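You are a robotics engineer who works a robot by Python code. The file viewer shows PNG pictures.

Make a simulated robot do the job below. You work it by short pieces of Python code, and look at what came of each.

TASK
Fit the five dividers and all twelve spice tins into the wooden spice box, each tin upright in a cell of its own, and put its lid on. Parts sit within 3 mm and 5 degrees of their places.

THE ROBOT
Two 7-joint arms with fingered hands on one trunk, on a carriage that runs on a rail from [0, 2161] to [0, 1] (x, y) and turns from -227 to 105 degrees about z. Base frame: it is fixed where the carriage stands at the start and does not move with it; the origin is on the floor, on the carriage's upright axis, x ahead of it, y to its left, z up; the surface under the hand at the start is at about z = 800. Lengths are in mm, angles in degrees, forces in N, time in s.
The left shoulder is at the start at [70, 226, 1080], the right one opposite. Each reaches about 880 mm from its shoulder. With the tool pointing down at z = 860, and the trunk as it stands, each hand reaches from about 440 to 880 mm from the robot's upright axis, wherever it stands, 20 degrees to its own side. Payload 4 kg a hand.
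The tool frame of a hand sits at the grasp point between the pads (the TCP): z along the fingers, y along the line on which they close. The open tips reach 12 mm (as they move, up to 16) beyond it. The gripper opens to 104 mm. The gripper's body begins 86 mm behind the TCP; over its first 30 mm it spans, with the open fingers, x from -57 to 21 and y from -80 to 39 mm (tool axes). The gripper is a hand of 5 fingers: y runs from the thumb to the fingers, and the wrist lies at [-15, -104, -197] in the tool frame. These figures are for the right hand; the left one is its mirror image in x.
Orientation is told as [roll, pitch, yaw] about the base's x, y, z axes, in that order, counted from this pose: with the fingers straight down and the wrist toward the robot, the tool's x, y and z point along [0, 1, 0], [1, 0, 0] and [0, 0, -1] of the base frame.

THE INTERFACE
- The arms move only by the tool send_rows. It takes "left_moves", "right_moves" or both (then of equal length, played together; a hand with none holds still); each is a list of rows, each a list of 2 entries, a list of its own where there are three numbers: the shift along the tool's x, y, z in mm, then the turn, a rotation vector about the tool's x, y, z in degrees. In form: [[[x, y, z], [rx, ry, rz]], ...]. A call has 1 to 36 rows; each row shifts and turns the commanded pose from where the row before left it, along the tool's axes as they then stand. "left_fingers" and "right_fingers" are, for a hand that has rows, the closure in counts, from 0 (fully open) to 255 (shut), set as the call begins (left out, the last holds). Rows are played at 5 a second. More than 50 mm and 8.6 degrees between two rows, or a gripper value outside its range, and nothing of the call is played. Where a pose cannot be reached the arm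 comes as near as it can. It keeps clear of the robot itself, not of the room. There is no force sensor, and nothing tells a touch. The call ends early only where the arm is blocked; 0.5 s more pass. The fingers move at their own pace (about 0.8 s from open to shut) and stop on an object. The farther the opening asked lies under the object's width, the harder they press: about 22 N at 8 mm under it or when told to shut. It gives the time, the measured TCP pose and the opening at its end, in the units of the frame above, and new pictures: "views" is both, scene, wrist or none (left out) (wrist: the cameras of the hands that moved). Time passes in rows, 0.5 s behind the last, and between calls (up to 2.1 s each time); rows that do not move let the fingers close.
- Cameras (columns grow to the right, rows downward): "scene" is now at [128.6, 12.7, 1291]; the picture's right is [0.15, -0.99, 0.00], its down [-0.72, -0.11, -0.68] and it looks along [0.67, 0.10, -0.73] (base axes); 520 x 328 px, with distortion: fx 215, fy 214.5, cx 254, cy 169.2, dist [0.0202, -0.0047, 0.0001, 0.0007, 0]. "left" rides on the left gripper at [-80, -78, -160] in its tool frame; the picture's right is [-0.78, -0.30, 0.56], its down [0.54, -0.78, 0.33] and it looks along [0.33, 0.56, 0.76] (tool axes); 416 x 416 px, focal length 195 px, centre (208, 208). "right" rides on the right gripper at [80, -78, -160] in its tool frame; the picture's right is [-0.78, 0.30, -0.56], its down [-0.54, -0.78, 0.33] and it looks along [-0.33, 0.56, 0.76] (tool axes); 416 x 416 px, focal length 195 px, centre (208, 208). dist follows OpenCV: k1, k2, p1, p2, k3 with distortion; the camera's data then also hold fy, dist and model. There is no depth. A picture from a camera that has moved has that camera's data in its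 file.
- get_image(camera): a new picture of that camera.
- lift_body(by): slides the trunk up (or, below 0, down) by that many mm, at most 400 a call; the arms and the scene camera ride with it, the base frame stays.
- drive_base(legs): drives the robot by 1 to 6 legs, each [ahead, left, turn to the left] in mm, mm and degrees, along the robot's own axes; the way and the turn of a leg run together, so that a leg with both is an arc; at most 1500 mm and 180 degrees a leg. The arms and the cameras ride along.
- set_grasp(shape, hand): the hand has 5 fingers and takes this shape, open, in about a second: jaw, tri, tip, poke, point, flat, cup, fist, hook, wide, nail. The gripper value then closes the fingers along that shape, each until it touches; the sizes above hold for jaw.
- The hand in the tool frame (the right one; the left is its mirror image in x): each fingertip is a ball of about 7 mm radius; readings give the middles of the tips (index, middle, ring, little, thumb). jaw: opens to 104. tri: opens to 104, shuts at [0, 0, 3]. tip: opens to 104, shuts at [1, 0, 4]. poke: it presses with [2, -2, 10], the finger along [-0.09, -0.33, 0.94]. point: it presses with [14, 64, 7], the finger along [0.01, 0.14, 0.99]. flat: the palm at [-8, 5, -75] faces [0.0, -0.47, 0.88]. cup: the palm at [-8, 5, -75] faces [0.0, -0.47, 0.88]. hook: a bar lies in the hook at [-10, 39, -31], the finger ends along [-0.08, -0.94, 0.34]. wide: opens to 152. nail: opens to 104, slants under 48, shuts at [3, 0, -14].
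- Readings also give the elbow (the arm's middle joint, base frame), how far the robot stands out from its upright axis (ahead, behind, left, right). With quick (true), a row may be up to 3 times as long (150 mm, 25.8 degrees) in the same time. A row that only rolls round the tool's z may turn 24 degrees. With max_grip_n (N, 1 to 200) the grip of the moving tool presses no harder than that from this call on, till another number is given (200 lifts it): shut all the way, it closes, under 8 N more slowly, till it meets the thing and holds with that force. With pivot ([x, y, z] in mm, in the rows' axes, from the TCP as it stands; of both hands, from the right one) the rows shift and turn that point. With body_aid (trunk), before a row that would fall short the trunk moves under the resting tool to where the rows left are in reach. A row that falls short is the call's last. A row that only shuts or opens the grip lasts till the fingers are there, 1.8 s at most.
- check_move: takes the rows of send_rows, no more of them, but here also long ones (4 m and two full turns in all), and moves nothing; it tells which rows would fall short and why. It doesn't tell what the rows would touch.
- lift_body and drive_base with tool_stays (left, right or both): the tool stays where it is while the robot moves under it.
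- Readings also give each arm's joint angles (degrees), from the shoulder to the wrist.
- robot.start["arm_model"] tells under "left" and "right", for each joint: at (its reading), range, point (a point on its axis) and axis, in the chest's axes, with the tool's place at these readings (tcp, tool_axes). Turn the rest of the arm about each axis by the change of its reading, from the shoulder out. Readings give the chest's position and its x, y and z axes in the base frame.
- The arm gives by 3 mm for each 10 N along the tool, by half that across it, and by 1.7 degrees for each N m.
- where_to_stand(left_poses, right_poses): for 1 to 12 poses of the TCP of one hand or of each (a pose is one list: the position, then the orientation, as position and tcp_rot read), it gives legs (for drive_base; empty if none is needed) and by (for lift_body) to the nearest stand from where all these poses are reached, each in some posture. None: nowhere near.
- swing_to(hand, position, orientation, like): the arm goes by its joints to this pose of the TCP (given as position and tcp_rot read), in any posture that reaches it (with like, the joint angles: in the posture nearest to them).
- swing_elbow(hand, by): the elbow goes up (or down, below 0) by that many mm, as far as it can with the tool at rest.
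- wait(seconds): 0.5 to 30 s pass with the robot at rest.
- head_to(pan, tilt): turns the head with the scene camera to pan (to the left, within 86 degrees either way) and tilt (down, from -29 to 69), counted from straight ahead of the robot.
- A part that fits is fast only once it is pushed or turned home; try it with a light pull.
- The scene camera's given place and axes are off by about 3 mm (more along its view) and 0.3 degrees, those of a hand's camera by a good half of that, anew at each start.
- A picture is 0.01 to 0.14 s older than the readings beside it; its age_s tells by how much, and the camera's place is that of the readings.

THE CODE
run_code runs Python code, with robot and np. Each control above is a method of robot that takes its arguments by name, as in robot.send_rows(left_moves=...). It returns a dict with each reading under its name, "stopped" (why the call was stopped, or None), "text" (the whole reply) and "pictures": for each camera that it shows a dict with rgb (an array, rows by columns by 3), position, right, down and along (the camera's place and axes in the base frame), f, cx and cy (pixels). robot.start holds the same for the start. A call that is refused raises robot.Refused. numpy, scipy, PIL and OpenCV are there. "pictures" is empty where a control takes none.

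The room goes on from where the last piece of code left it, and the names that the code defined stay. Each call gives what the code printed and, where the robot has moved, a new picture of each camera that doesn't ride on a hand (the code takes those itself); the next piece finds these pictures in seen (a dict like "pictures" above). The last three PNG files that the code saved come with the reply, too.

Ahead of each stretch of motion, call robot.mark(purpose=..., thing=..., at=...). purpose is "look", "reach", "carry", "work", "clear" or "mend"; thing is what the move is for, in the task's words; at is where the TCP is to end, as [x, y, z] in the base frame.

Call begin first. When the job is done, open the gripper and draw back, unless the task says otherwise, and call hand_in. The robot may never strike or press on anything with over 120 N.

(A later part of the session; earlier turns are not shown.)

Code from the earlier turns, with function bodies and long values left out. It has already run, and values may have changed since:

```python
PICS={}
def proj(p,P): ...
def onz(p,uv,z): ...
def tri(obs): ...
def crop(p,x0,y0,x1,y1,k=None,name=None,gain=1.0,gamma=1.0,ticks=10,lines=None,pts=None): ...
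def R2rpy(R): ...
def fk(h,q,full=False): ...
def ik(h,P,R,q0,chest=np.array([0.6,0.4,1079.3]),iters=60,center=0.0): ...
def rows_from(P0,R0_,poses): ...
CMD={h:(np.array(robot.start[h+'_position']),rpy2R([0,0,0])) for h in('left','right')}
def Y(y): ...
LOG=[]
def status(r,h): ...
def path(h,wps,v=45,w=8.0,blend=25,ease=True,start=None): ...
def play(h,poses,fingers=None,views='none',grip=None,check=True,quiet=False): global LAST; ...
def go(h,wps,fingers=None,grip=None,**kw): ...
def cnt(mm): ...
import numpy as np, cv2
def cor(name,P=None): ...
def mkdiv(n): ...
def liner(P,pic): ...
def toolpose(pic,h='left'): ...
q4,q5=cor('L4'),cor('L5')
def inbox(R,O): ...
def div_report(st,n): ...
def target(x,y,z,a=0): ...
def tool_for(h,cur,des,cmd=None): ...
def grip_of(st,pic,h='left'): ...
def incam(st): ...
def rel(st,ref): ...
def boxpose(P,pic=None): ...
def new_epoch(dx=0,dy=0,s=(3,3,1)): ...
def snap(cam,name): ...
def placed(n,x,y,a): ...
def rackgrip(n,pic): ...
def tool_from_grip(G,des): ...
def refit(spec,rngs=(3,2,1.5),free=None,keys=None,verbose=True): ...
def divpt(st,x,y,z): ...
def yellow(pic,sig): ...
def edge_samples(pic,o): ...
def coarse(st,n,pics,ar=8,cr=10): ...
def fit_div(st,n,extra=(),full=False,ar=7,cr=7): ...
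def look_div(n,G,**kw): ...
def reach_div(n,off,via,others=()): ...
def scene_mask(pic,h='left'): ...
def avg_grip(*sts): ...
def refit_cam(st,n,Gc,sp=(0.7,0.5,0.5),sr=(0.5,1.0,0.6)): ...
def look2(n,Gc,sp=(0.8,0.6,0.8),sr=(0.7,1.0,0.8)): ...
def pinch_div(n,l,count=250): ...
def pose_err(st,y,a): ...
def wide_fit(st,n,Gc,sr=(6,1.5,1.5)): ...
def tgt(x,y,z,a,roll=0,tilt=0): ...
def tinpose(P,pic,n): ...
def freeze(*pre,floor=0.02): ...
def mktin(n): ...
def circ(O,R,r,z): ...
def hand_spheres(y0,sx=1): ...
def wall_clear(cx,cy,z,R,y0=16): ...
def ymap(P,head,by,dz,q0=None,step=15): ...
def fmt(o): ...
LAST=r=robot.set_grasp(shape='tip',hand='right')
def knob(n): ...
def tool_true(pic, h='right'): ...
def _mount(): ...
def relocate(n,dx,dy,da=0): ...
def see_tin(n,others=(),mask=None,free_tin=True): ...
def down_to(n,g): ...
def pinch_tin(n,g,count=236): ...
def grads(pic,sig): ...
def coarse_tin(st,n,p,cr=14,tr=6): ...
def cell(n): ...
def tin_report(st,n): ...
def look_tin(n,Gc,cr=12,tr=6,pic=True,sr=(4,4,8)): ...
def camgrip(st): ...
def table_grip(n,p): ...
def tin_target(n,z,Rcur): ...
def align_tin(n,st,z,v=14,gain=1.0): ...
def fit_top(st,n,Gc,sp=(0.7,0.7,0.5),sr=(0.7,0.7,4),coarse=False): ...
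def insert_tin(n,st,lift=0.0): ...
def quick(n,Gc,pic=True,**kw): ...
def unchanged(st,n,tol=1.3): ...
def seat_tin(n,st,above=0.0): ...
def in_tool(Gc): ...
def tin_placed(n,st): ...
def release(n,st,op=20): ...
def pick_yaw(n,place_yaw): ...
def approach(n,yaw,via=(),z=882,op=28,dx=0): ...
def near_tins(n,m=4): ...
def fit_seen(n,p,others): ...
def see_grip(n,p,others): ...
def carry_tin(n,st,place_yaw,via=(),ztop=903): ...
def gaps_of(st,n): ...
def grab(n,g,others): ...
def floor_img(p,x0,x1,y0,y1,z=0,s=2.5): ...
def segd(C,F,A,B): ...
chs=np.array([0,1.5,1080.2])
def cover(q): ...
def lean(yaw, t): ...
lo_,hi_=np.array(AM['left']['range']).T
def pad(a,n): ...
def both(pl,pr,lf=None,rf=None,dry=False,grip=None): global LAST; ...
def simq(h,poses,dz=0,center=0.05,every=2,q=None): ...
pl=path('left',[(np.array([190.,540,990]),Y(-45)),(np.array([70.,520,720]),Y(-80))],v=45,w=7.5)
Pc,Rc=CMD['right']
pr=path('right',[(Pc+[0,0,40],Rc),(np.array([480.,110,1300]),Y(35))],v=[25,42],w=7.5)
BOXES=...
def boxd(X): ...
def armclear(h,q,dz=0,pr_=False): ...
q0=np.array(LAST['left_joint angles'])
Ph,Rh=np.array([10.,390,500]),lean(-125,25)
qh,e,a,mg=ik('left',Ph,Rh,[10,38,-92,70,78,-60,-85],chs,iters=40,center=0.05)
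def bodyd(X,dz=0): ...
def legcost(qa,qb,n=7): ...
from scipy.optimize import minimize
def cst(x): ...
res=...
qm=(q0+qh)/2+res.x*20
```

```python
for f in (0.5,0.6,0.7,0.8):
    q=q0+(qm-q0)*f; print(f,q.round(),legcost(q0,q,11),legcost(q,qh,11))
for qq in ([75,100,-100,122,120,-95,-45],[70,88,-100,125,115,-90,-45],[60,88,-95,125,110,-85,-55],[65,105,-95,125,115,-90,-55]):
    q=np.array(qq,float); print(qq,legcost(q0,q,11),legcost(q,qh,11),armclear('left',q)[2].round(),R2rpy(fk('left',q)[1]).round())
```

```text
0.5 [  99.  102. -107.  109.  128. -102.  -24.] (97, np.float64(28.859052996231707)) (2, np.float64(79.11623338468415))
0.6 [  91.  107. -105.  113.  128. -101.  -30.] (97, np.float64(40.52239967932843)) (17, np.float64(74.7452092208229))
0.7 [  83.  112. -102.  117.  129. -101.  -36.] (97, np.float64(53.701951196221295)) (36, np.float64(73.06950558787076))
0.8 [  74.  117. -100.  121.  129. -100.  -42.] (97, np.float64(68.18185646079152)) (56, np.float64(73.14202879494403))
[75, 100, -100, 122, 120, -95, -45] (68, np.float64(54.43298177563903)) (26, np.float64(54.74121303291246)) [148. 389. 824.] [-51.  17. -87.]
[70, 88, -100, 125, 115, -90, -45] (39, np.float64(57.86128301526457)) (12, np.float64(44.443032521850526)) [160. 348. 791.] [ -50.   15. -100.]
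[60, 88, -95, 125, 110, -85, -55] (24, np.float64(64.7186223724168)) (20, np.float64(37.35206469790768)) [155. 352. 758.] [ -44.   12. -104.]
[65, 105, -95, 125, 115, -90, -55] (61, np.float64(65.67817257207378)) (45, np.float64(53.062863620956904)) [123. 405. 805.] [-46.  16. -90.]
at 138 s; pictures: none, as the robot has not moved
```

```python
Ph,Rh=np.array([-40.,400,490]),lean(-100,0)
qh,e,a,mg=ik('left',Ph,Rh,[-10,60,-80,85,78,-50,-85],chs,iters=40,center=0.0); print(qh.round(),e,a,mg)
for f in (0.5,0.6,0.7,0.8):
    q=q0+(qm-q0)*f; print(f,q.round(),legcost(q0,q,11),legcost(q,qh,11))
qv=q0+(qm-q0)*0.7
for qa,qb in((q0,qv),(qv,qh)):
  for f in np.linspace(0,1,6):
    q=qa+(qb-qa)*f; d,k,P,E=armclear('left',q); print(round(f,1),d,k,P.round(),E.round(),R2rpy(fk('left',q)[1]).round())
qr=simq('right',pr,every=20); print(armclear('right',qr,-370))
```

```text
[ -55.   73.  -36.   93.  149.  -25. -172.] 1.922715001357815e-06 4.6957594003177685e-07 0.00038867156430910654
0.5 [  99.  102. -107.  109.  128. -102.  -24.] (97, np.float64(28.859052996231707)) (10, np.float64(131.291467954671))
0.6 [  91.  107. -105.  113.  128. -101.  -30.] (97, np.float64(40.52239967932843)) (32, np.float64(125.34657780830779))
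0.7 [  83.  112. -102.  117.  129. -101.  -36.] (97, np.float64(53.701951196221295)) (51, np.float64(121.98358676672882))
0.8 [  74.  117. -100.  121.  129. -100.  -42.] (97, np.float64(68.18185646079152)) (68, np.float64(120.01119401302898))
0.0 209 fing [ 399.  419. 1071.] [ 140.  553. 1149.] [-28.  28. -28.]
0.2 152 fing [364. 421. 999.] [ 120.  562. 1109.] [-35.  29. -40.]
0.4 120 fing [315. 421. 941.] [  88.  567. 1081.] [-42.  28. -50.]
0.6 102 fing [257. 419. 900.] [  47.  566. 1067.] [-49.  25. -58.]
0.8 101 palm [193. 415. 875.] [   4.  560. 1070.] [-54.  22. -64.]
1.0 136 palm [129. 408. 866.] [ -37.  550. 1090.] [-58.  19. -68.]
0.0 136 palm [129. 408. 866.] [ -37.  550. 1090.] [-58.  19. -68.]
0.2 91 palm [157. 406. 807.] [  19.  561. 1116.] [-48.   6. -75.]
0.4 51 fore [169. 388. 721.] [  66.  567. 1098.] [-35.  -6. -83.]
0.6 80 fore [148. 365. 625.] [  79.  566. 1054.] [-20. -13. -89.]
0.8 179 fore [ 81. 362. 539.] [  50.  560. 1013.] [ -6. -12. -94.]
1.0 281 fore [-40. 400. 490.] [ -10.  549. 1004.] [   0.    0. -100.]
0 [435. 201. 937.] [ 105.   -1.  -95.   99. -109.   64. -114.] el [ 398. -198. 1169.] wr [ 368.  120. 1135.] 0.0
11 [ 480.  110. 1300.] [ 134.    2.  -76.   59.  -76.   91. -148.] el [ 311. -214. 1321.] wr [ 403.   38. 1497.] 0.0
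(35, 'fing', array([479.99972451, 109.99986188, 929.99957084]), array([ 310.60227676, -213.62259732,  951.06544527]))
at 138 s; pictures: none, as the robot has not moved
```

```python
def jposes(h,qa,qb,n,dz=0):
    return [(lambda P,R:(P+chs+[0,0,dz],R))(*fk(h,qa+(qb-qa)*f)) for f in np.linspace(0,1,n+1)[1:]]
wl=jposes('left',q0,q0+(qm-q0)*0.9,5)
pl=path('left',wl,v=42,w=7.5)
Pc,Rc=CMD['right']
pr=path('right',[(Pc+[0,0,40],Rc),(np.array([470.,100,1325]),Y(35))],v=[25,44],w=7.5)
robot.mark(purpose='mend',thing='purple spice tin',at=[-19.,309.,20.])
r=both(pl,pr,lf=cnt(76),rf=cnt(28))
if r:
    print(armclear('right',np.array(r['right_joint angles']),-370))
    Ph,Rh=np.array([0.,390,500]),lean(-122,22)
    qh,e,a,mg=ik('left',Ph,Rh,[5,73,-83,99,89,-50,-103],chs,iters=40); print(qh.round(),e,a,mg)
    q1=np.array(r['left_joint angles']); print(legcost(q1,qh,15))
```

```text
t 140.7 stopped None | left pos [ 45.5 393.3 880.9] rot [-62.5, 15.0, -74.0] open 75.7 | meas-cmd [ 0.7 -1.3  0.9] [ 0.01 -0.12 -0.01] | q [  73.  122. -102.  126.  128. -103.  -45.]
[-87.4, 522.7, 1122.8]
t 140.7 stopped None | right pos [ 469.3   98.6 1328.3] rot [0.0, 0.3, 35.1] open 28.7 | meas-cmd [-0.7 -1.4  3.3] [-0.17  0.25  0.1 ] | q [ 134.    0.  -71.   55.  -79.   96. -150.]
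[310.0, -210.4, 1325.7]
(60, 'fing', array([468.89273693, 100.40342305, 955.0402014 ]), array([ 307.98047824, -207.58886527,  953.3361657 ]))
[   3.   75.  -83.  100.   92.  -44. -107.] 8.672423629114968e-07 4.7266885982840124e-07 44.28596366024129
(80, np.float64(79.26205945687632))
at 141 s; pictures: scene
```

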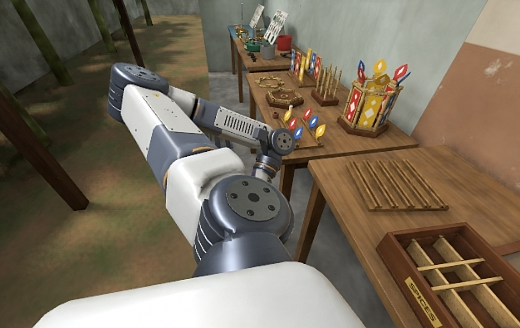

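```python
def swing(h,P,R,like):
    global LAST
    r=robot.swing_to(hand=h,position=[float(x) for x in P],orientation=[float(x) for x in R2rpy(R)],like=[float(x) for x in like])
    CMD[h]=(np.array(P,float),R); LAST=r; status(r,h); print(r[h+'_elbow']); return r
r=swing('left',Ph,Rh,qh)
snap('left','L125')
u,v=proj(PICS['L125'],np.array([-19,309,28.])); print(u,v); u,v=int(u),int(v)
crop(PICS['L125'],0,0,416,416,k=2,name='a.png',gamma=0.8,ticks=40)
crop(PICS['L125'],u-30,v-30,u+30,v+30,k=14,name='b.png',gamma=0.8,ticks=10)
```

```text
t 143.6 stopped None | left pos [-3.000e-01  3.901e+02  4.997e+02] rot [-22.0, -0.2, -122.0] open 75.7 | meas-cmd [-0.3  0.1 -0.3] [-0.17  0.11 -0.  ] | q [   1.   75.  -81.  100.   93.  -45. -107.]
[75.3, 550.3, 972.4]
227.83301340687626 277.9719993221562
at 144 s; pictures: scene, a.png, b.png
```

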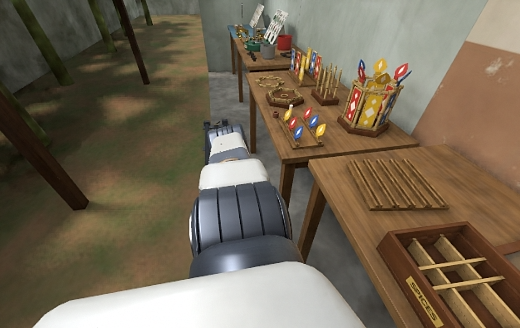

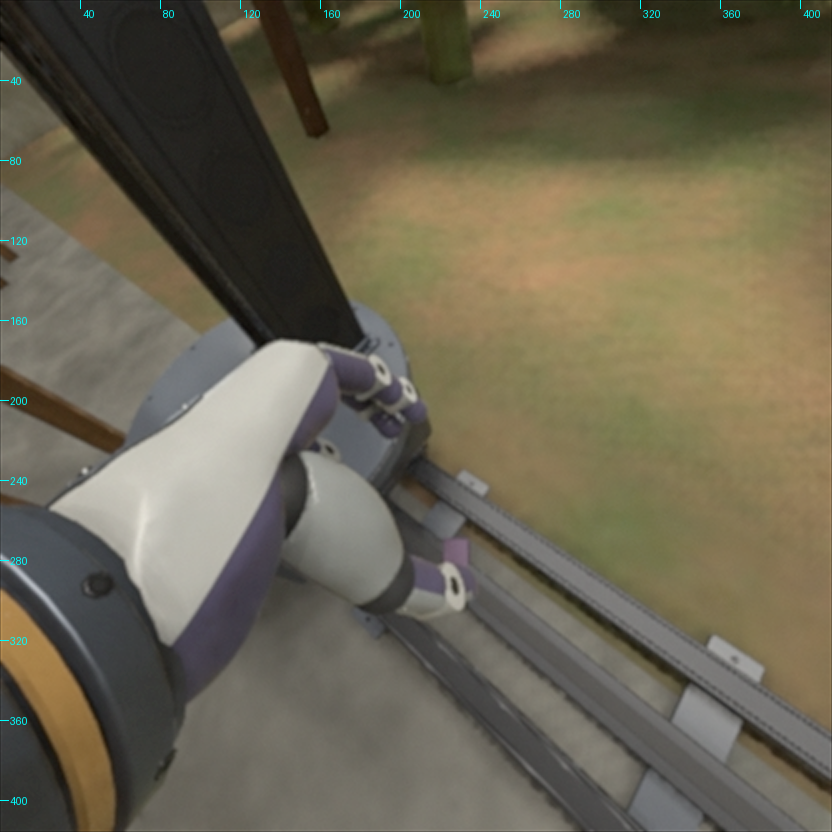

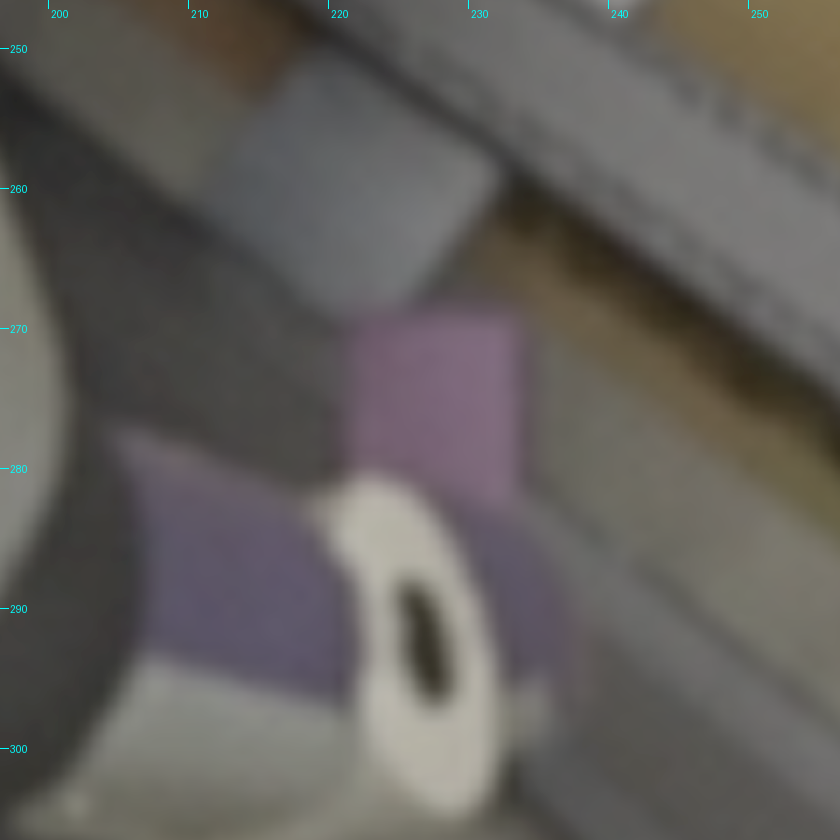

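```python
def lift(by):
    global LAST,chs
    r=robot.lift_body(by=by); LAST=r; print(r['text'][:900])
    dz=r['chest position'][2]-chs[2] if 'chest position' in r else by
    return r
z0=LAST['left_position'][2]
r=lift(-330); print(list(r.keys()))
snap('left','L126')
u,v=proj(PICS['L126'],np.array([-19,309,28.])); print(u,v); u,v=int(u),int(v)
crop(PICS['L126'],0,0,416,416,k=2,name='a.png',gamma=0.8,ticks=40)
crop(PICS['L126'],u-40,v-40,u+40,v+40,k=11,name='b.png',gamma=0.8,ticks=10)
```

```text
t: 148.4
left_position: [0.7, 389.8, 170.1]
left_tcp_rot: [-22.1, -0.2, -121.9]
left_opening: 75.7
left_shape: tri
left_fingertips: [[-8.7, 44.6, 3.9], [9.0, 45.0, 4.3], [25.2, -7.7, -55.0], [36.5, -7.9, -61.8], [1.0, -46.4, 2.7]]
left_joint angles: [1.2, 74.5, -81.3, 99.3, 92.7, -44.8, -107.2]
left_elbow: [73.9, 548.7, 640.7]
right_position: [470.1, 98.9, 998.3]
right_tcp_rot: [-0.1, 0.2, 35.1]
right_opening: 28.7
right_shape: tip
right_fingertips: [[-0.6, 21.4, 3.7], [-8.3, -3.4, -48.3], [-25.2, -7.1, -54.7], [-36.2, -7.8, -62.2], [-0.3, -22.1, 2.7]]
right_joint angles: [134.9, 0.3, -71.0, 54.6, -78.7, 96.0, -150.1]
right_elbow: [306.5, -207.9, 994.8]
trunk travel left (down, up): [-245.0, 695.0]
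robot x, y, heading: [-1.4, 4.2, 0.1]
stands out: [524.0, 228.0, 2380.0, 286.0]
chest position: [-0.1, 0.1, 753.0]
chest axes: [[1.0, 0.0, 0.0], [0.0, 1.0, 0.0], [0.0, 0.0, 1.0]]
head pan, til
['stopped', 'text', 't', 'left_position', 'left_tcp_rot', 'left_opening', 'left_shape', 'left_fingertips', 'left_joint angles', 'left_elbow', 'right_position', 'right_tcp_rot', 'right_opening', 'right_shape', 'right_fingertips', 'right_joint angles', 'right_elbow', 'trunk travel left (down, up)', 'robot x, y, heading', 'stands out', 'chest position', 'chest axes', 'head pan, tilt', 'pictures']
201.1389506877994 239.65157602788256
at 148 s; pictures: scene, a.png, b.png
```

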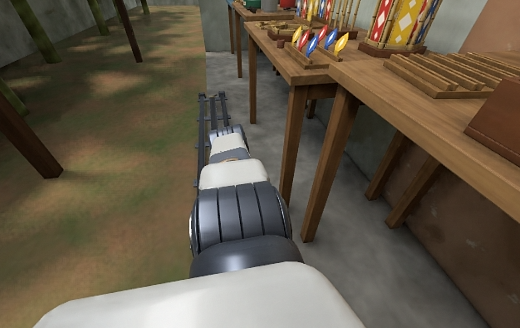

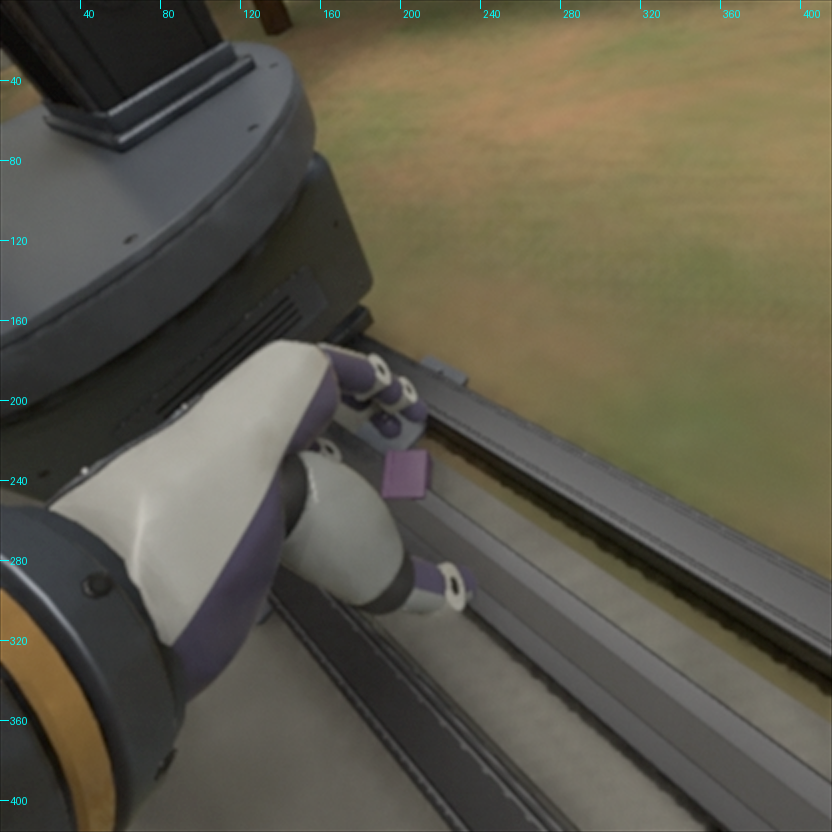

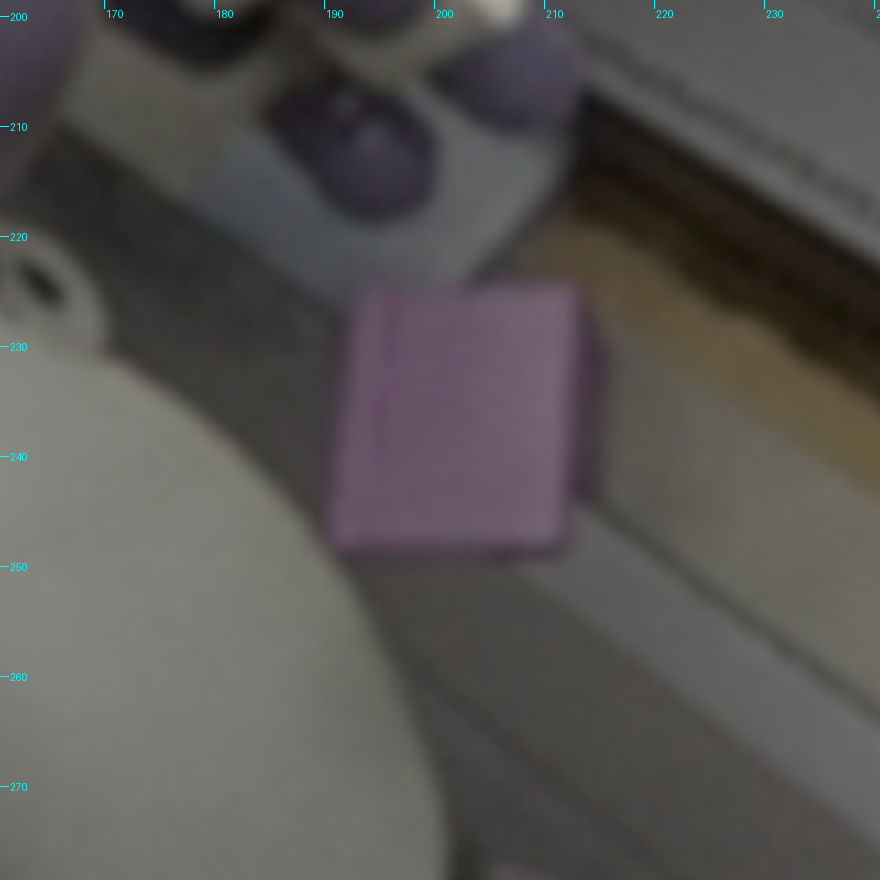

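```python
DZ=-330
for h in('left','right'): CMD[h]=(CMD[h][0]+[0,0,-330],CMD[h][1])
chs0=chs.copy()
q=cor('L126'); C4=onz(q,np.array([[193.0,224.3],[213.3,224.3],[211.7,248.3],[190.3,248.3]]),28.5); print(C4.round(1))
cen=C4.mean(0); e1=(C4[3]-C4[0]+C4[2]-C4[1])/2; e2=(C4[0]-C4[1]+C4[3]-C4[2])/2
print(cen.round(1),np.linalg.norm(e1),np.degrees(np.arctan2(e1[1],e1[0])),np.linalg.norm(e2),np.degrees(np.arctan2(e2[1],e2[0])))
q5=cor('L125'); print(tri([q,q5],[[213.3,224.3],[233.5,268.5]]) if 1 else 0)
```

```text
[[-33.3 277.5  28.5]
 [-55.6 310.4  28.5]
 [-18.2 337.6  28.5]
 [  4.8 305.9  28.5]]
[-25.6 307.9  28.5] 46.88986581471892 36.36599144533359 39.40197671906738 -55.056721149407224
Traceback (most recent call last):
  File "code118", line 7, in <module>
    q5=cor('L125'); print(tri([q,q5],[[213.3,224.3],[233.5,268.5]]) if 1 else 0)
                          ~~~^^^^^^^^^^^^^^^^^^^^^^^^^^^^^^^^^^^^^^
TypeError: tri() takes 1 positional argument but 2 were given
at 148 s; pictures: none, as the robot has not moved
```

```python
kdir=np.array([np.cos(np.radians(-54.3)),np.sin(np.radians(-54.3)),0])
Rg=lean(-144.3,35); Tc=np.array([-25.6,307.9,16.5])+kdir*1.5; Pg=Tc-Rg[:,2]*3.6
Ppre=Pg-Rg[:,2]*20+[0,0,28]
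pl=path('left',[(Ppre+[0,10,30],Rg),(Ppre,Rg)],v=[35,18],w=6)
c=robot.check_move(left_moves=rows_from(*CMD['left'],pl+[(Pg,Rg)])); print(c['text'])
chs=chs0.copy(); qq=simq('left',pl+[(Pg,Rg)],dz=-328)
if 'every row is in reach' in c['text']:
    r=play('left',pl); print(r['left_elbow'])
    snap('left','L127')
    crop(PICS['L127'],0,0,416,416,k=2,name='a.png',gamma=0.7,ticks=40)
    crop(PICS['L127'],160,185,260,305,k=8,name='b.png',gamma=0.7,ticks=10,lines=[np.r_[C4,C4[:1]]])
```

```text
every row is in reach
left fingertips at the last pose, as now bent (base frame): [[-66.0, 287.0, 21.0], [-57.0, 275.0, 11.0], [13.0, 267.0, 50.0], [21.0, 257.0, 50.0], [13.0, 333.0, 17.0]]
0 [ -1. 383. 164.] [   2.   72.  -81.   99.   88.  -46. -104.] el [ 76. 544. 629.] wr [132. 418. 340.] 0.0
2 [ -8. 348. 132.] [  4.  61. -83.  95.  75. -56. -93.] el [ 85. 514. 570.] wr [140. 350. 300.] 0.0
4 [-15. 313. 100.] [  6.  48. -86.  88.  67. -66. -88.] el [ 95. 467. 513.] wr [142. 280. 256.] 0.0
6 [-17. 298.  70.] [  5.  41. -86.  79.  66. -67. -89.] el [ 97. 436. 485.] wr [141. 257. 223.] 0.0
8 [-24. 305.  19.] [  4.  34. -85.  63.  68. -63. -98.] el [ 92. 400. 460.] wr [134. 264. 172.] 0.0
t 150.3 stopped None | left pos [-17.9 296.4  66. ] rot [-35.2, 0.1, -144.3] open 75.7 | meas-cmd [-1.1  0.7  2.2] [0.22 0.04 0.  ] | q [  7.  41. -89.  78.  67. -65. -89.]
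[101.8, 431.6, 482.8]
at 150 s; pictures: scene, a.png, b.png
```

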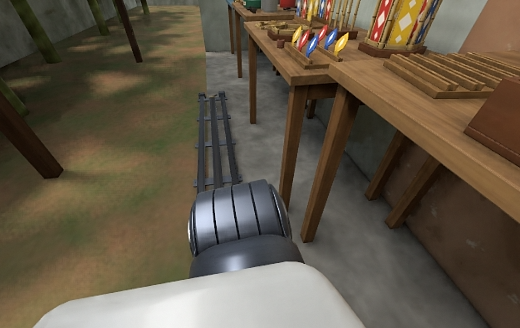

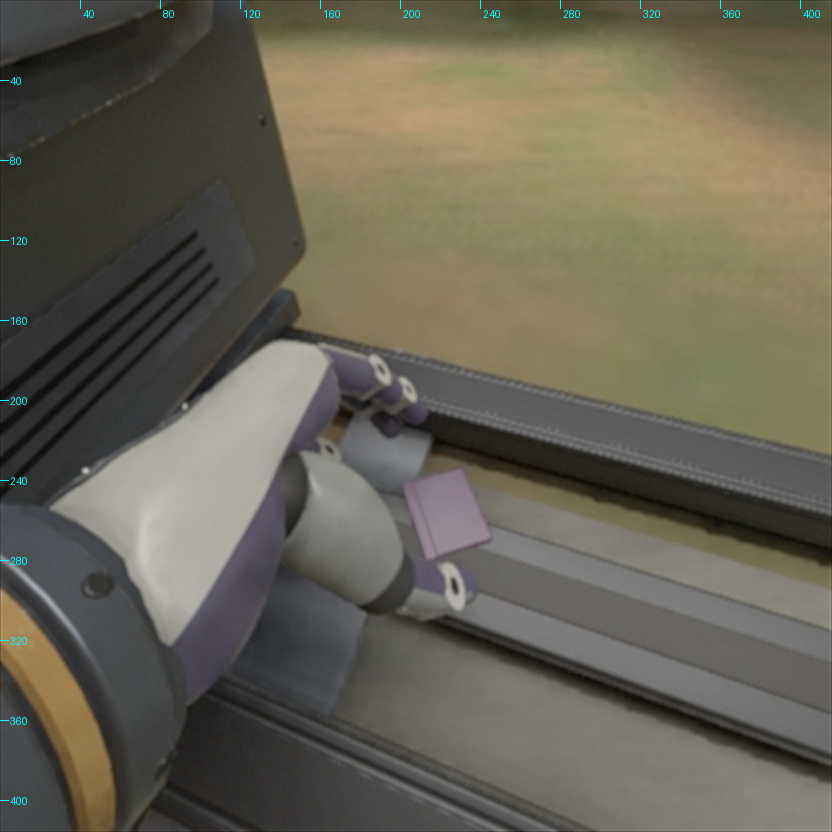

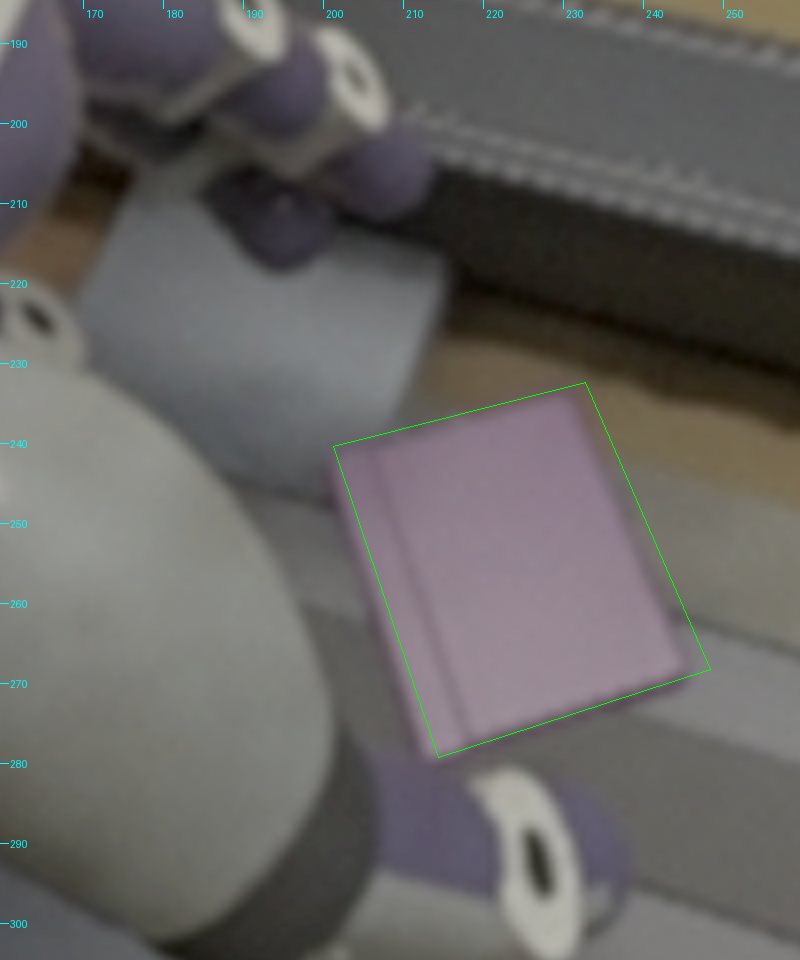

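```python
q=cor('L127')
for z in (28.5,27,25):
    C4=onz(q,np.array([[200.8,241],[230.8,233.3],[245.8,268.2],[213.3,279]]),z)
    cen=C4.mean(0); e1=(C4[3]-C4[0]+C4[2]-C4[1])/2; e2=(C4[0]-C4[1]+C4[3]-C4[2])/2
    print(cen.round(1),np.linalg.norm(e1).round(1),np.degrees(np.arctan2(e1[1],e1[0])).round(1),np.linalg.norm(e2).round(1),np.degrees(np.arctan2(e2[1],e2[0])).round(1))
C4=onz(q,np.array([[200.8,241],[230.8,233.3],[245.8,268.2],[213.3,279]]),28); cen=C4.mean(0)
Tc=np.r_[cen[:2],16.0]+kdir*1.5; Pg=Tc-Rg[:,2]*3.6; print(Pg)
r=go('left',[(Pg+[0,0,18],Rg),(Pg,Rg)],v=[14,9])
snap('left','L128')
crop(PICS['L128'],150,175,270,315,k=7,name='b.png',gamma=0.7,ticks=10,lines=[np.r_[C4,C4[:1]]])
```

```text
[-24.5 307.6  28.5] 45.5 36.1 37.6 -54.9
[-25.1 307.5  27. ] 45.8 36.1 37.9 -54.9
[-25.9 307.4  25. ] 46.3 36.1 38.2 -54.9
[-22.64434176 304.6836071   18.94894736]
t 151.9 stopped None | left pos [-22.1 304.   19.1] rot [-35.1, 0.0, -144.2] open 75.7 | meas-cmd [ 0.5 -0.7  0.2] [0.08 0.06 0.1 ] | q [  6.  34. -88.  63.  69. -62. -98.]
at 152 s; pictures: scene, b.png
```

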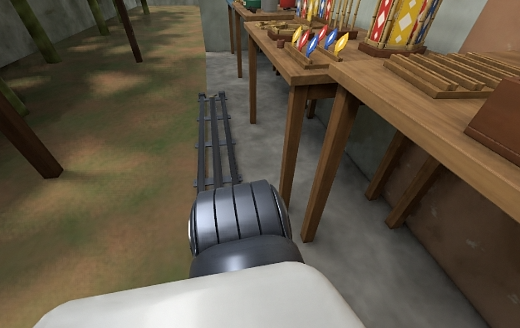

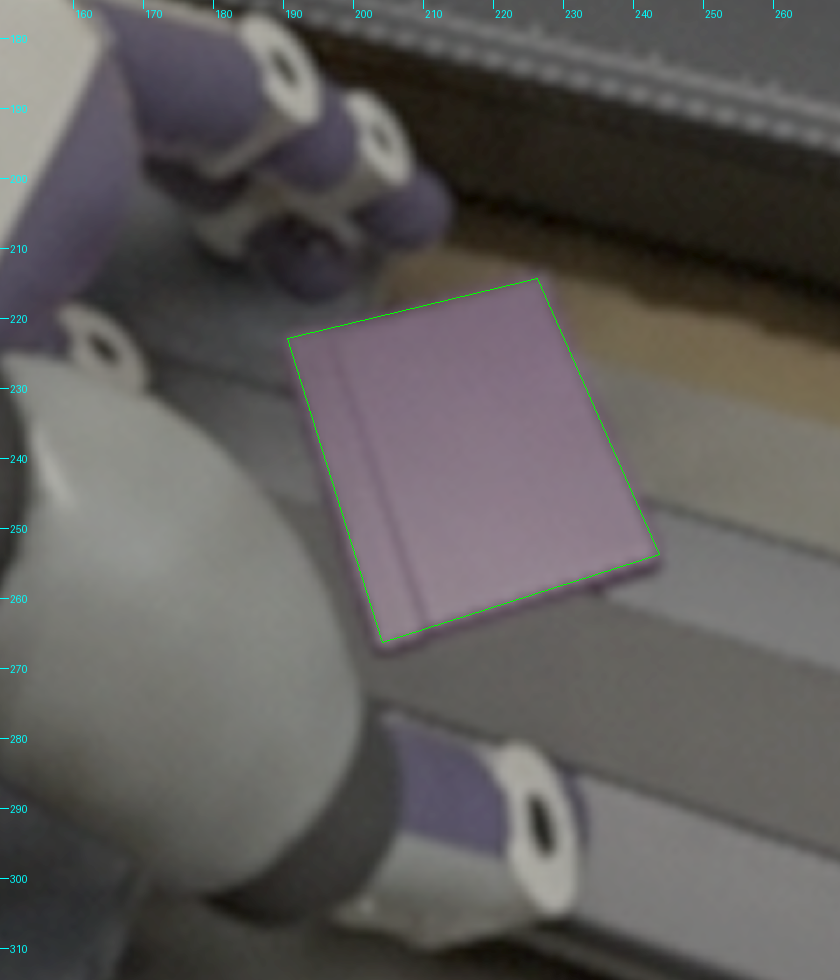

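```python
r=play('left',[CMD['left']]*3,fingers=255,grip=15); print(r['left_fingertips'])
snap('left','L129')
crop(PICS['L129'],150,175,270,315,k=7,name='b.png',gamma=0.7,ticks=10,lines=[np.r_[C4,C4[:1]]])
```

```text
t 154.2 stopped None | left pos [-22.1 304.1  19.2] rot [-35.0, 0.1, -144.4] open 42.3 | meas-cmd [ 0.5 -0.6  0.3] [ 0.06 -0.08 -0.1 ] | q [  6.  34. -88.  63.  69. -62. -98.]
[[-8.4, 28.5, 4.6], [8.6, 28.2, 3.5], [24.2, -7.2, -63.2], [36.1, -6.5, -68.5], [0.3, -30.2, 2.7]]
at 154 s; pictures: scene, b.png
```

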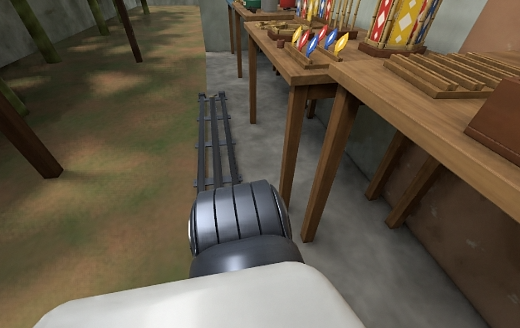

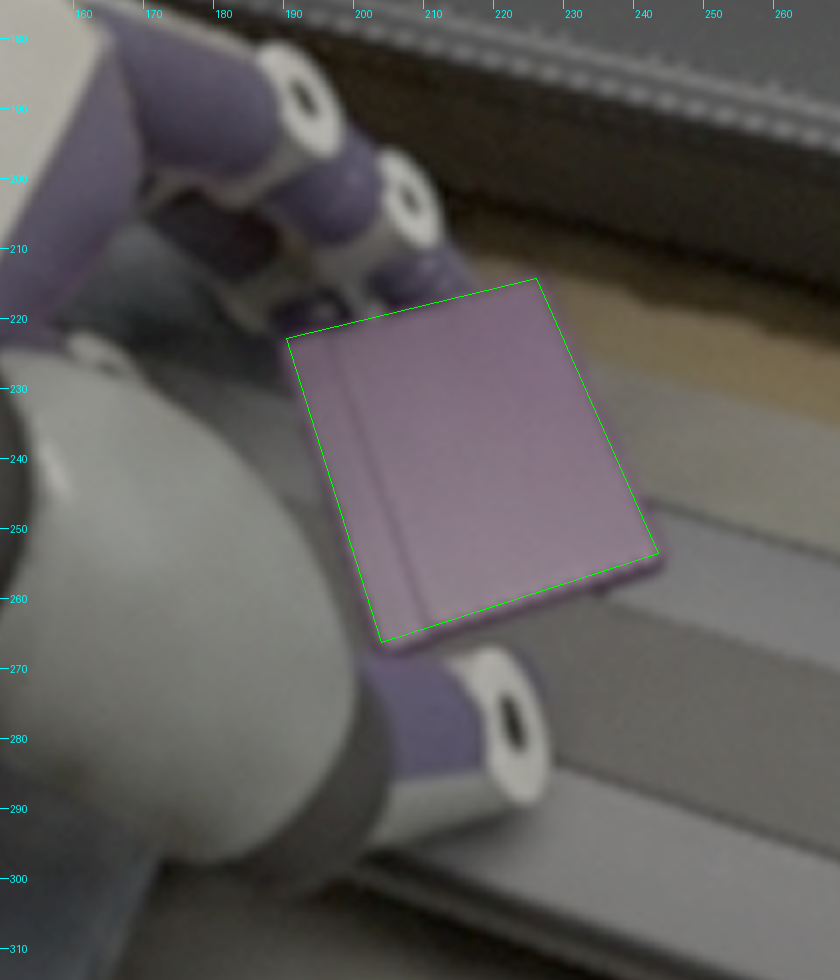

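```python
rng=np.random.default_rng(2)
for psi in(-80,-100,-120):
    S=[]
    for i in range(30):
        q,e,a,mg=ik('left',[400,385,823],lean(psi,-55),rng.uniform(lo_,hi_)*0.6,chs0,iters=60,center=0.1)
        if e<1 and a<0.5: S.append((round(mg),q.round(),(fk('left',q,True)[2][3]+chs0).round()))
    S.sort(key=lambda s:-s[0]); print(psi,len(S)); seen_=[]
    for s in S:
        if all(np.abs(s[1]-o).max()>50 for o in seen_): seen_.append(s[1]); print('  ',s)
Pup=np.array([-10.,400,190]); Rup=lean(-128,15)
pl1=path('left',[(Pg+[0,0,45],Rg),(Pup,Rup)],v=[14,36],w=6)
q=simq('left',pl1,dz=-327,every=3,center=0.02)
wp=[(np.array([60.,420,680]),lean(-110,-15)),(np.array([190.,410,860]),lean(-100,-50)),(np.array([330.,395,875]),lean(-100,-55)),(np.array([400.,385,850]),lean(-100,-55))]
pl2=path('left',wp,v=42,w=7,start=(Pup+[0,0,330],Rup))
for i,(P,R) in enumerate(pl2):
    q,e,a,mg=ik('left',P,R,q,chs0,iters=8,center=0.02); print(i,P.round(),q.round(),armclear('left',q)[:2],armclear('left',q)[3].round())
```

```text
-80 24
   (14, array([ -33.,   33.,   42.,  130.,   87.,  -61., -107.]), array([-67., 423., 838.]))
   (14, array([-33.,  34.,  42., 130., -93.,  60.,  73.]), array([-69., 426., 842.]))
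   (14, array([  -1.,  118.,  -54.,  130., -101.,  -31.,  112.]), array([  85.,  535., 1224.]))
   (14, array([ 58., 110., -95., 130.,  25.,  10., -22.]), array([ -16.,  552., 1132.]))
   (14, array([  79.,  112., -111.,  130.,  -27.,   10.,   27.]), array([ -40.,  548., 1095.]))
   (14, array([116.,  16., 133., 130., 107.,  98., -64.]), array([ 365.,  335., 1211.]))
   (11, array([125.,  24., 136., 130., -78., -87., 113.]), array([ 328.,  378., 1242.]))
-100 27
   (26, array([ 60., 107., -93., 118., -11.,  34.,   6.]), array([  -0.,  557., 1120.]))
   (26, array([ -21.,   35.,   42.,  118.,  100.,  -83., -123.]), array([-14., 430., 820.]))
   (26, array([-34.,  46.,  40., 118., -71.,  68.,  53.]), array([-44., 478., 881.]))
   (26, array([ -3., 116., -49., 118.,  36.,  40., -35.]), array([  91.,  539., 1215.]))
   (18, array([ -27.,  129.,  -41.,  118., -122.,  -54.,  127.]), array([ 174.,  500., 1255.]))
   (16, array([ 115.,  116., -131.,  118.,  133.,  -45., -144.]), array([ -46.,  539., 1010.]))
   (13, array([121.,  23., 134., 118., -96., -92., 114.]), array([ 340.,  374., 1227.]))
-120 21
   (38, array([ 38., 101., -70., 106., -13.,  56.,   1.]), array([  48.,  564., 1119.]))
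   (35, array([-31.,  60.,  32., 106., -54.,  78.,  34.]), array([  0., 526., 934.]))
   (34, array([-14., 113., -35., 106.,  14.,  57., -23.]), array([ 116.,  543., 1196.]))
   (24, array([ -18.,   48.,   33.,  106.,  115.,  -91., -138.]), array([ 17., 487., 867.]))
   (14, array([ 115.,   20.,  133.,  106., -108.,  -99.,  113.]), array([ 359.,  359., 1202.]))
   (13, array([118.,  23., 134., 106.,  69.,  96., -66.]), array([ 348.,  372., 1212.]))
   (8, array([ 106.,  103., -126.,  106.,  149.,  -62., -164.]), array([  17.,  562., 1053.]))
0 [-23. 305.  25.] [  5.  35. -88.  64.  69. -62. -97.] el [ 98. 404. 464.] wr [135. 264. 178.] 0.0
3 [-22. 310.  69.] [  5.  43. -87.  79.  67. -64. -91.] el [ 95. 444. 492.] wr [135. 273. 224.] 0.0
6 [-14. 371. 151.] [  -0.   69.  -82.  100.   77.  -48. -101.] el [ 73. 536. 611.] wr [118. 387. 331.] 0.0
8 [-10. 400. 190.] [  -4.   80.  -80.  105.   90.  -39. -115.] el [ 69. 558. 673.] wr [106. 442. 377.] 0.0
0 [ -4. 402. 533.] [  -4.   83.  -79.  107.   94.  -36. -118.] (205, 'fore') [  69.  562. 1022.]
1 [  9. 405. 564.] [  -6.   91.  -79.  112.  106.  -29. -130.] (211, 'fore') [  72.  567. 1064.]
2 [ 23. 409. 595.] [  -5.   98.  -82.  115.  126.  -24. -151.] (220, 'fore') [  75.  566. 1105.]
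3 [ 37. 413. 626.] [   6.  104.  -93.  117.  145.  -25. -171.] (223, 'fore') [  63.  562. 1141.]
4 [ 50. 417. 658.] [  37.  113. -116.  119.  141.  -34. -171.] (229, 'fore') [  -5.  547. 1166.]
5 [ 68. 419. 690.] [  50.  122. -121.  120.  139.  -43. -171.] (240, 'fore') [ -63.  524. 1178.]
6 [ 91. 418. 723.] [  57.  130. -119.  123.  138.  -49. -170.] (236, 'palm') [-107.  499. 1182.]
7 [115. 416. 756.] [  63.  136. -117.  125.  140.  -55. -170.] (217, 'fing') [-142.  475. 1177.]
8 [139. 414. 790.] [  69.  141. -114.  126.  142.  -60. -169.] (195, 'fing') [-169.  454. 1164.]
9 [163. 412. 823.] [  75.  145. -110.  128.  144.  -63. -167.] (175, 'fing') [-190.  437. 1145.]
10 [189. 410. 853.] [  80.  147. -107.  129.  146.  -65. -164.] (157, 'fing') [-202.  428. 1121.]
11 [226. 406. 864.] [  85.  143. -106.  129.  146.  -62. -159.] (128, 'fing') [-190.  446. 1097.]
12 [267. 402. 868.] [  89.  137. -106.  129.  144.  -58. -154.] (96, 'fing') [-166.  472. 1078.]
13 [307. 397. 872.] [  93.  131. -107.  127.  142.  -54. -149.] (69, 'fing') [-136.  497. 1063.]
14 [347. 393. 869.] [  97.  124. -110.  125.  141.  -50. -147.] (46, 'fing') [-101.  520. 1054.]
15 [384. 387. 856.] [ 100.  116. -115.  122.  140.  -45. -146.] (29, 'fing') [ -61.  539. 1049.]
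16 [400. 385. 850.] [ 102.  113. -118.  120.  140.  -43. -145.] (24, 'fing') [ -43.  546. 1047.]
at 154 s; pictures: none, as the robot has not moved
```

```python
Pup=np.array([0.,385,170]); Rup=lean(-125,25)
pl1=path('left',[(Pg+[0,0,45],Rg),(Pup,Rup)],v=[14,36],w=6)
qu=simq('left',pl1,dz=-327,every=30,center=0.0)
Pv,Rv=np.array([150.,405,905]),lean(-92,-55)
qv,e,a,mg=ik('left',Pv,Rv,[80,125,-105,128,135,-60,-140],chs0,iters=40); print(qv.round(),e,mg,legcost(qu,qv,15))
for f in np.linspace(0,1,9):
    q=qu+(qv-qu)*f; d,k,P,E=armclear('left',q); print(round(f,2),d,k,P.round(),E.round(),R2rpy(fk('left',q)[1]).round())
q=qv
pl2=path('left',[(np.array([385.,385,890]),lean(-100,-55)),(np.array([402.,385,850]),lean(-100,-55))],v=42,w=7,start=(Pv,Rv))
for i,(P,R) in enumerate(pl2):
    q,e,a,mg=ik('left',P,R,q,chs0,iters=8,center=0.0); print(i,P.round(),q.round(),armclear('left',q)[:2],armclear('left',q)[3].round())
```

```text
0 [-23. 305.  24.] [  5.  35. -88.  64.  69. -62. -97.] el [ 98. 403. 463.] wr [135. 264. 177.] 0.0
8 [  0. 385. 170.] [   2.   72.  -80.   99.   87.  -50. -102.] el [ 77. 544. 629.] wr [139. 415. 342.] 0.0
[  68.  147. -102.  126.  162.  -69. -172.] 34.927593217498796 0.0 (107, np.float64(79.12057603164004))
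0.0 174 fore [ -0. 385. 497.] [ 77. 544. 956.] [ -25.    0. -125.]
0.12 133 fore [ 43. 427. 542.] [  85.  560. 1011.] [ -22.    0. -125.]
0.25 111 fore [ 77. 456. 592.] [  76.  567. 1066.] [ -18.    0. -123.]
0.38 109 fore [102. 471. 645.] [  53.  565. 1116.] [ -12.    0. -119.]
0.5 137 fore [121. 474. 696.] [  16.  554. 1158.] [  -4.   -0. -116.]
0.62 165 palm [137. 466. 746.] [ -31.  534. 1187.] [   6.   -1. -111.]
0.75 177 fing [152. 452. 793.] [ -83.  506. 1201.] [  18.   -3. -107.]
0.88 173 fing [167. 435. 842.] [-137.  470. 1198.] [  33.   -4. -103.]
1.0 182 fing [180. 418. 892.] [-186.  428. 1180.] [ 50.  -6. -99.]
0 [167. 404. 904.] [  68.  147. -101.  128.  162.  -65. -172.] (172, 'fing') [-186.  428. 1179.]
1 [207. 400. 901.] [  69.  147. -100.  132.  162.  -57. -172.] (154, 'fing') [-188.  428. 1175.]
2 [248. 397. 899.] [  70.  143.  -99.  134.  162.  -51. -170.] (129, 'fing') [-174.  448. 1167.]
3 [289. 393. 896.] [  69.  134.  -96.  132.  163.  -46. -167.] (99, 'fing') [-139.  484. 1158.]
4 [330. 390. 894.] [  68.  126.  -92.  129.  162.  -42. -163.] (75, 'fing') [-100.  514. 1148.]
5 [370. 386. 889.] [  67.  118.  -89.  125.  161.  -40. -160.] (63, 'fing') [ -59.  537. 1137.]
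6 [395. 385. 866.] [  67.  112.  -91.  122.  161.  -38. -162.] (40, 'fing') [ -28.  550. 1122.]
7 [402. 385. 850.] [  67.  109.  -93.  120.  162.  -36. -164.] (24, 'fing') [ -16.  554. 1116.]
at 154 s; pictures: none, as the robot has not moved
```

```python
print({k:round(v) for k,v in sorted(ymap([408,352,853],0,0,0).items())})
psi=-155; Rp=lean(psi,-55)
Pv,Rv=np.array([170.,385,915]),lean(-140,-55)
qv,e,a,mg=ik('left',Pv,Rv,[30,115,-70,120,-13,56,1],chs0,iters=40,center=0.05); print(qv.round(),e,mg,legcost(qu,qv,15))
for f in np.linspace(0,1,9):
    q=qu+(qv-qu)*f; d,k,P,E=armclear('left',q); print(round(f,2),d,k,P.round(),E.round(),R2rpy(fk('left',q)[1]).round())
q=qv
pl2=path('left',[(np.array([395.,355,895]),Rp),(np.array([408.,352,850]),Rp)],v=42,w=7,start=(Pv,Rv))
for i,(P,R) in enumerate(pl2):
    q,e,a,mg=ik('left',P,R,q,chs0,iters=8,center=0.0); print(i,P.round(),q.round(),armclear('left',q)[:2],armclear('left',q)[3].round())
```

```text
{75: 0}
[ 37. 135. -82. 122. -15.  84. -25.] 0.00041782870498664173 12.252993714948019 (-10, np.float64(267.36869155568803))
0.0 174 fore [ -0. 385. 497.] [ 77. 544. 956.] [ -25.    0. -125.]
0.12 143 fore [103. 448. 495.] [  82.  558. 1001.] [ -11.   19. -119.]
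0.25 123 fore [206. 491. 532.] [  79.  565. 1048.] [  10.   30. -109.]
0.38 68 palm [289. 506. 600.] [  70.  567. 1094.] [ 32.  32. -99.]
0.5 10 fing [338. 494. 682.] [  53.  562. 1137.] [ 49.  27. -97.]
0.62 -8 fing [346. 464. 763.] [  31.  551. 1177.] [  60.   21. -102.]
0.75 33 fing [316. 429. 830.] [   3.  533. 1212.] [  64.   14. -113.]
0.88 111 fing [253. 399. 879.] [ -28.  510. 1241.] [  62.    8. -127.]
1.0 198 fing [170. 385. 915.] [ -63.  482. 1262.] [  55.   -0. -140.]
0 [187. 383. 914.] [ 36. 132. -79. 121. -14.  83. -23.] (183, 'fing') [ -53.  492. 1255.]
1 [225. 378. 910.] [ 34. 126. -72. 119. -14.  82. -18.] (150, 'fing') [ -27.  514. 1235.]
2 [266. 372. 907.] [ 32. 118. -63. 115. -15.  82. -12.] (118, 'fing') [1.000e+00 5.340e+02 1.208e+03]
3 [306. 367. 903.] [ 29. 110. -55. 110. -18.  84.  -5.] (92, 'fing') [  31.  552. 1174.]
4 [346. 362. 899.] [ 28. 100. -45. 104. -23.  88.   3.] (64, 'fing') [  62.  564. 1126.]
5 [384. 356. 893.] [ 28.  88. -37.  97. -31.  93.  11.] (43, 'fing') [  95.  566. 1067.]
6 [403. 353. 866.] [ 29.  81. -37.  93. -37.  95.  13.] (34, 'fing') [ 116.  560. 1031.]
7 [408. 352. 850.] [ 29.  79. -37.  91. -38.  95.  12.] (23, 'fing') [ 121.  558. 1021.]
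at 154 s; pictures: none, as the robot has not moved
```

```python
for psi,Pv,Rv in[(-100,np.array([150.,410,900]),lean(-85,15)),(-105,np.array([140.,400,900]),lean(-80,30))]:
    Rp=lean(psi,-55)
    qv,e,a,mg=ik('left',Pv,Rv,[85,122,-105,125,130,-85,-80],chs0,iters=40,center=0.0); print(qv.round(),e,mg,legcost(qu,qv,15))
    q=qv
    pl2=path('left',[(np.array([300.,385,905]),lean(psi+8,-20)),(np.array([400.,368,885]),Rp),(np.array([408.,365,850]),Rp)],v=42,w=7,start=(Pv,Rv))
    for i,(P,R) in enumerate(pl2):
        q,e,a,mg=ik('left',P,R,q,chs0,iters=8,center=0.0)
        if i%2==0 or i==len(pl2)-1: print(i,P.round(),q.round(),armclear('left',q)[:2],armclear('left',q)[3].round())
```

```text
[ 87. 126. -87. 128. 131. -97. -76.] 2.363254946897989e-08 15.54239789408544 (39, np.float64(112.07104206087905))
0 [161. 408. 900.] [ 88. 125. -87. 129. 130. -95. -76.] (192, 'fing') [-111.  515. 1089.]
2 [216. 399. 902.] [ 92. 122. -87. 129. 129. -87. -81.] (151, 'fing') [ -93.  525. 1075.]
4 [271. 390. 904.] [ 96. 119. -90. 129. 126. -78. -86.] (115, 'fing') [ -75.  534. 1065.]
6 [318. 382. 901.] [ 99. 117. -95. 129. 125. -68. -96.] (90, 'fing') [ -66.  538. 1057.]
8 [355. 376. 894.] [ 103.  117. -103.  128.  126.  -58. -110.] (64, 'fing') [ -63.  538. 1045.]
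10 [391. 369. 886.] [ 108.  116. -114.  125.  130.  -48. -127.] (45, 'fing') [ -53.  540. 1031.]
12 [408. 365. 850.] [ 111.  113. -125.  122.  133.  -42. -138.] (24, 'fing') [ -37.  546. 1027.]
[ 82. 121. -89. 126. 134. -99. -64.] 1.878947102481634e-09 16.403348456926125 (40, np.float64(100.88279048763255))
0 [149. 399. 900.] [ 83. 121. -89. 126. 133. -98. -65.] (186, 'palm') [ -85.  529. 1099.]
2 [190. 395. 902.] [ 88. 119. -87. 127. 132. -93. -72.] (168, 'fing') [ -75.  534. 1087.]
4 [232. 391. 903.] [ 92. 117. -88. 127. 130. -87. -79.] (139, 'fing') [ -67.  538. 1077.]
6 [273. 388. 904.] [ 95. 116. -90. 127. 128. -80. -88.] (114, 'fing') [ -60.  541. 1069.]
8 [314. 383. 902.] [ 98. 115. -94. 127. 127. -72. -99.] (92, 'fing') [ -56.  542. 1060.]
10 [352. 376. 895.] [ 102.  115. -102.  126.  129.  -62. -114.] (67, 'fing') [ -53.  543. 1050.]
12 [390. 370. 887.] [ 107.  114. -113.  123.  134.  -53. -133.] (46, 'fing') [ -43.  545. 1038.]
14 [408. 365. 850.] [ 109.  111. -123.  119.  138.  -46. -144.] (24, 'fing') [ -24.  551. 1036.]
at 154 s; pictures: none, as the robot has not moved
```

```python
robot.mark(purpose='mend',thing='purple spice tin',at=[408.,365.,824.])
Pup=np.array([-25.,390,170]); Rup=lean(-122,22)
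r=go('left',[(Pg+[0,0,45],Rg),(Pup,Rup)],v=[14,36],w=6); print(r['left_fingertips'])
snap('left','L130'); crop(PICS['L130'],150,175,270,315,k=7,name='b.png',gamma=0.7,ticks=10)
qu=np.array(r['left_joint angles'])
for Pv,Rv in[(np.array([60.,400,890]),lean(-80,35)),(np.array([50.,400,885]),lean(-78,50)),(np.array([80.,410,900]),lean(-80,40))]:
    qv,e,a,mg=ik('left',Pv,Rv,[70,125,-100,125,130,-95,-60],chs0,iters=40,center=0.0); print(qv.round(),round(e),round(mg),legcost(qu,qv,15))
```

```text
t 156.4 stopped None | left pos [-24.7 390.  169.7] rot [-21.9, 0.0, -122.2] open 42.1 | meas-cmd [ 0.3  0.  -0.3] [-0.05 -0.08 -0.2 ] | q [  -4.   75.  -80.  100.   90.  -42. -107.]
[[-8.4, 28.5, 4.6], [8.6, 28.2, 3.5], [24.9, -4.7, -64.7], [36.4, -6.4, -70.5], [0.3, -30.2, 2.7]]
[  76.  133.  -93.  130.  131. -100.  -73.] 0 14 (86, np.float64(110.64977383899905))
[  71.  126.  -97.  125.  133. -102.  -66.] 0 13 (87, np.float64(91.0365656352116))
[  75.  126.  -91.  126.  134. -103.  -68.] 0 12 (72, np.float64(101.50070005460803))
at 156 s; pictures: scene, b.png
```

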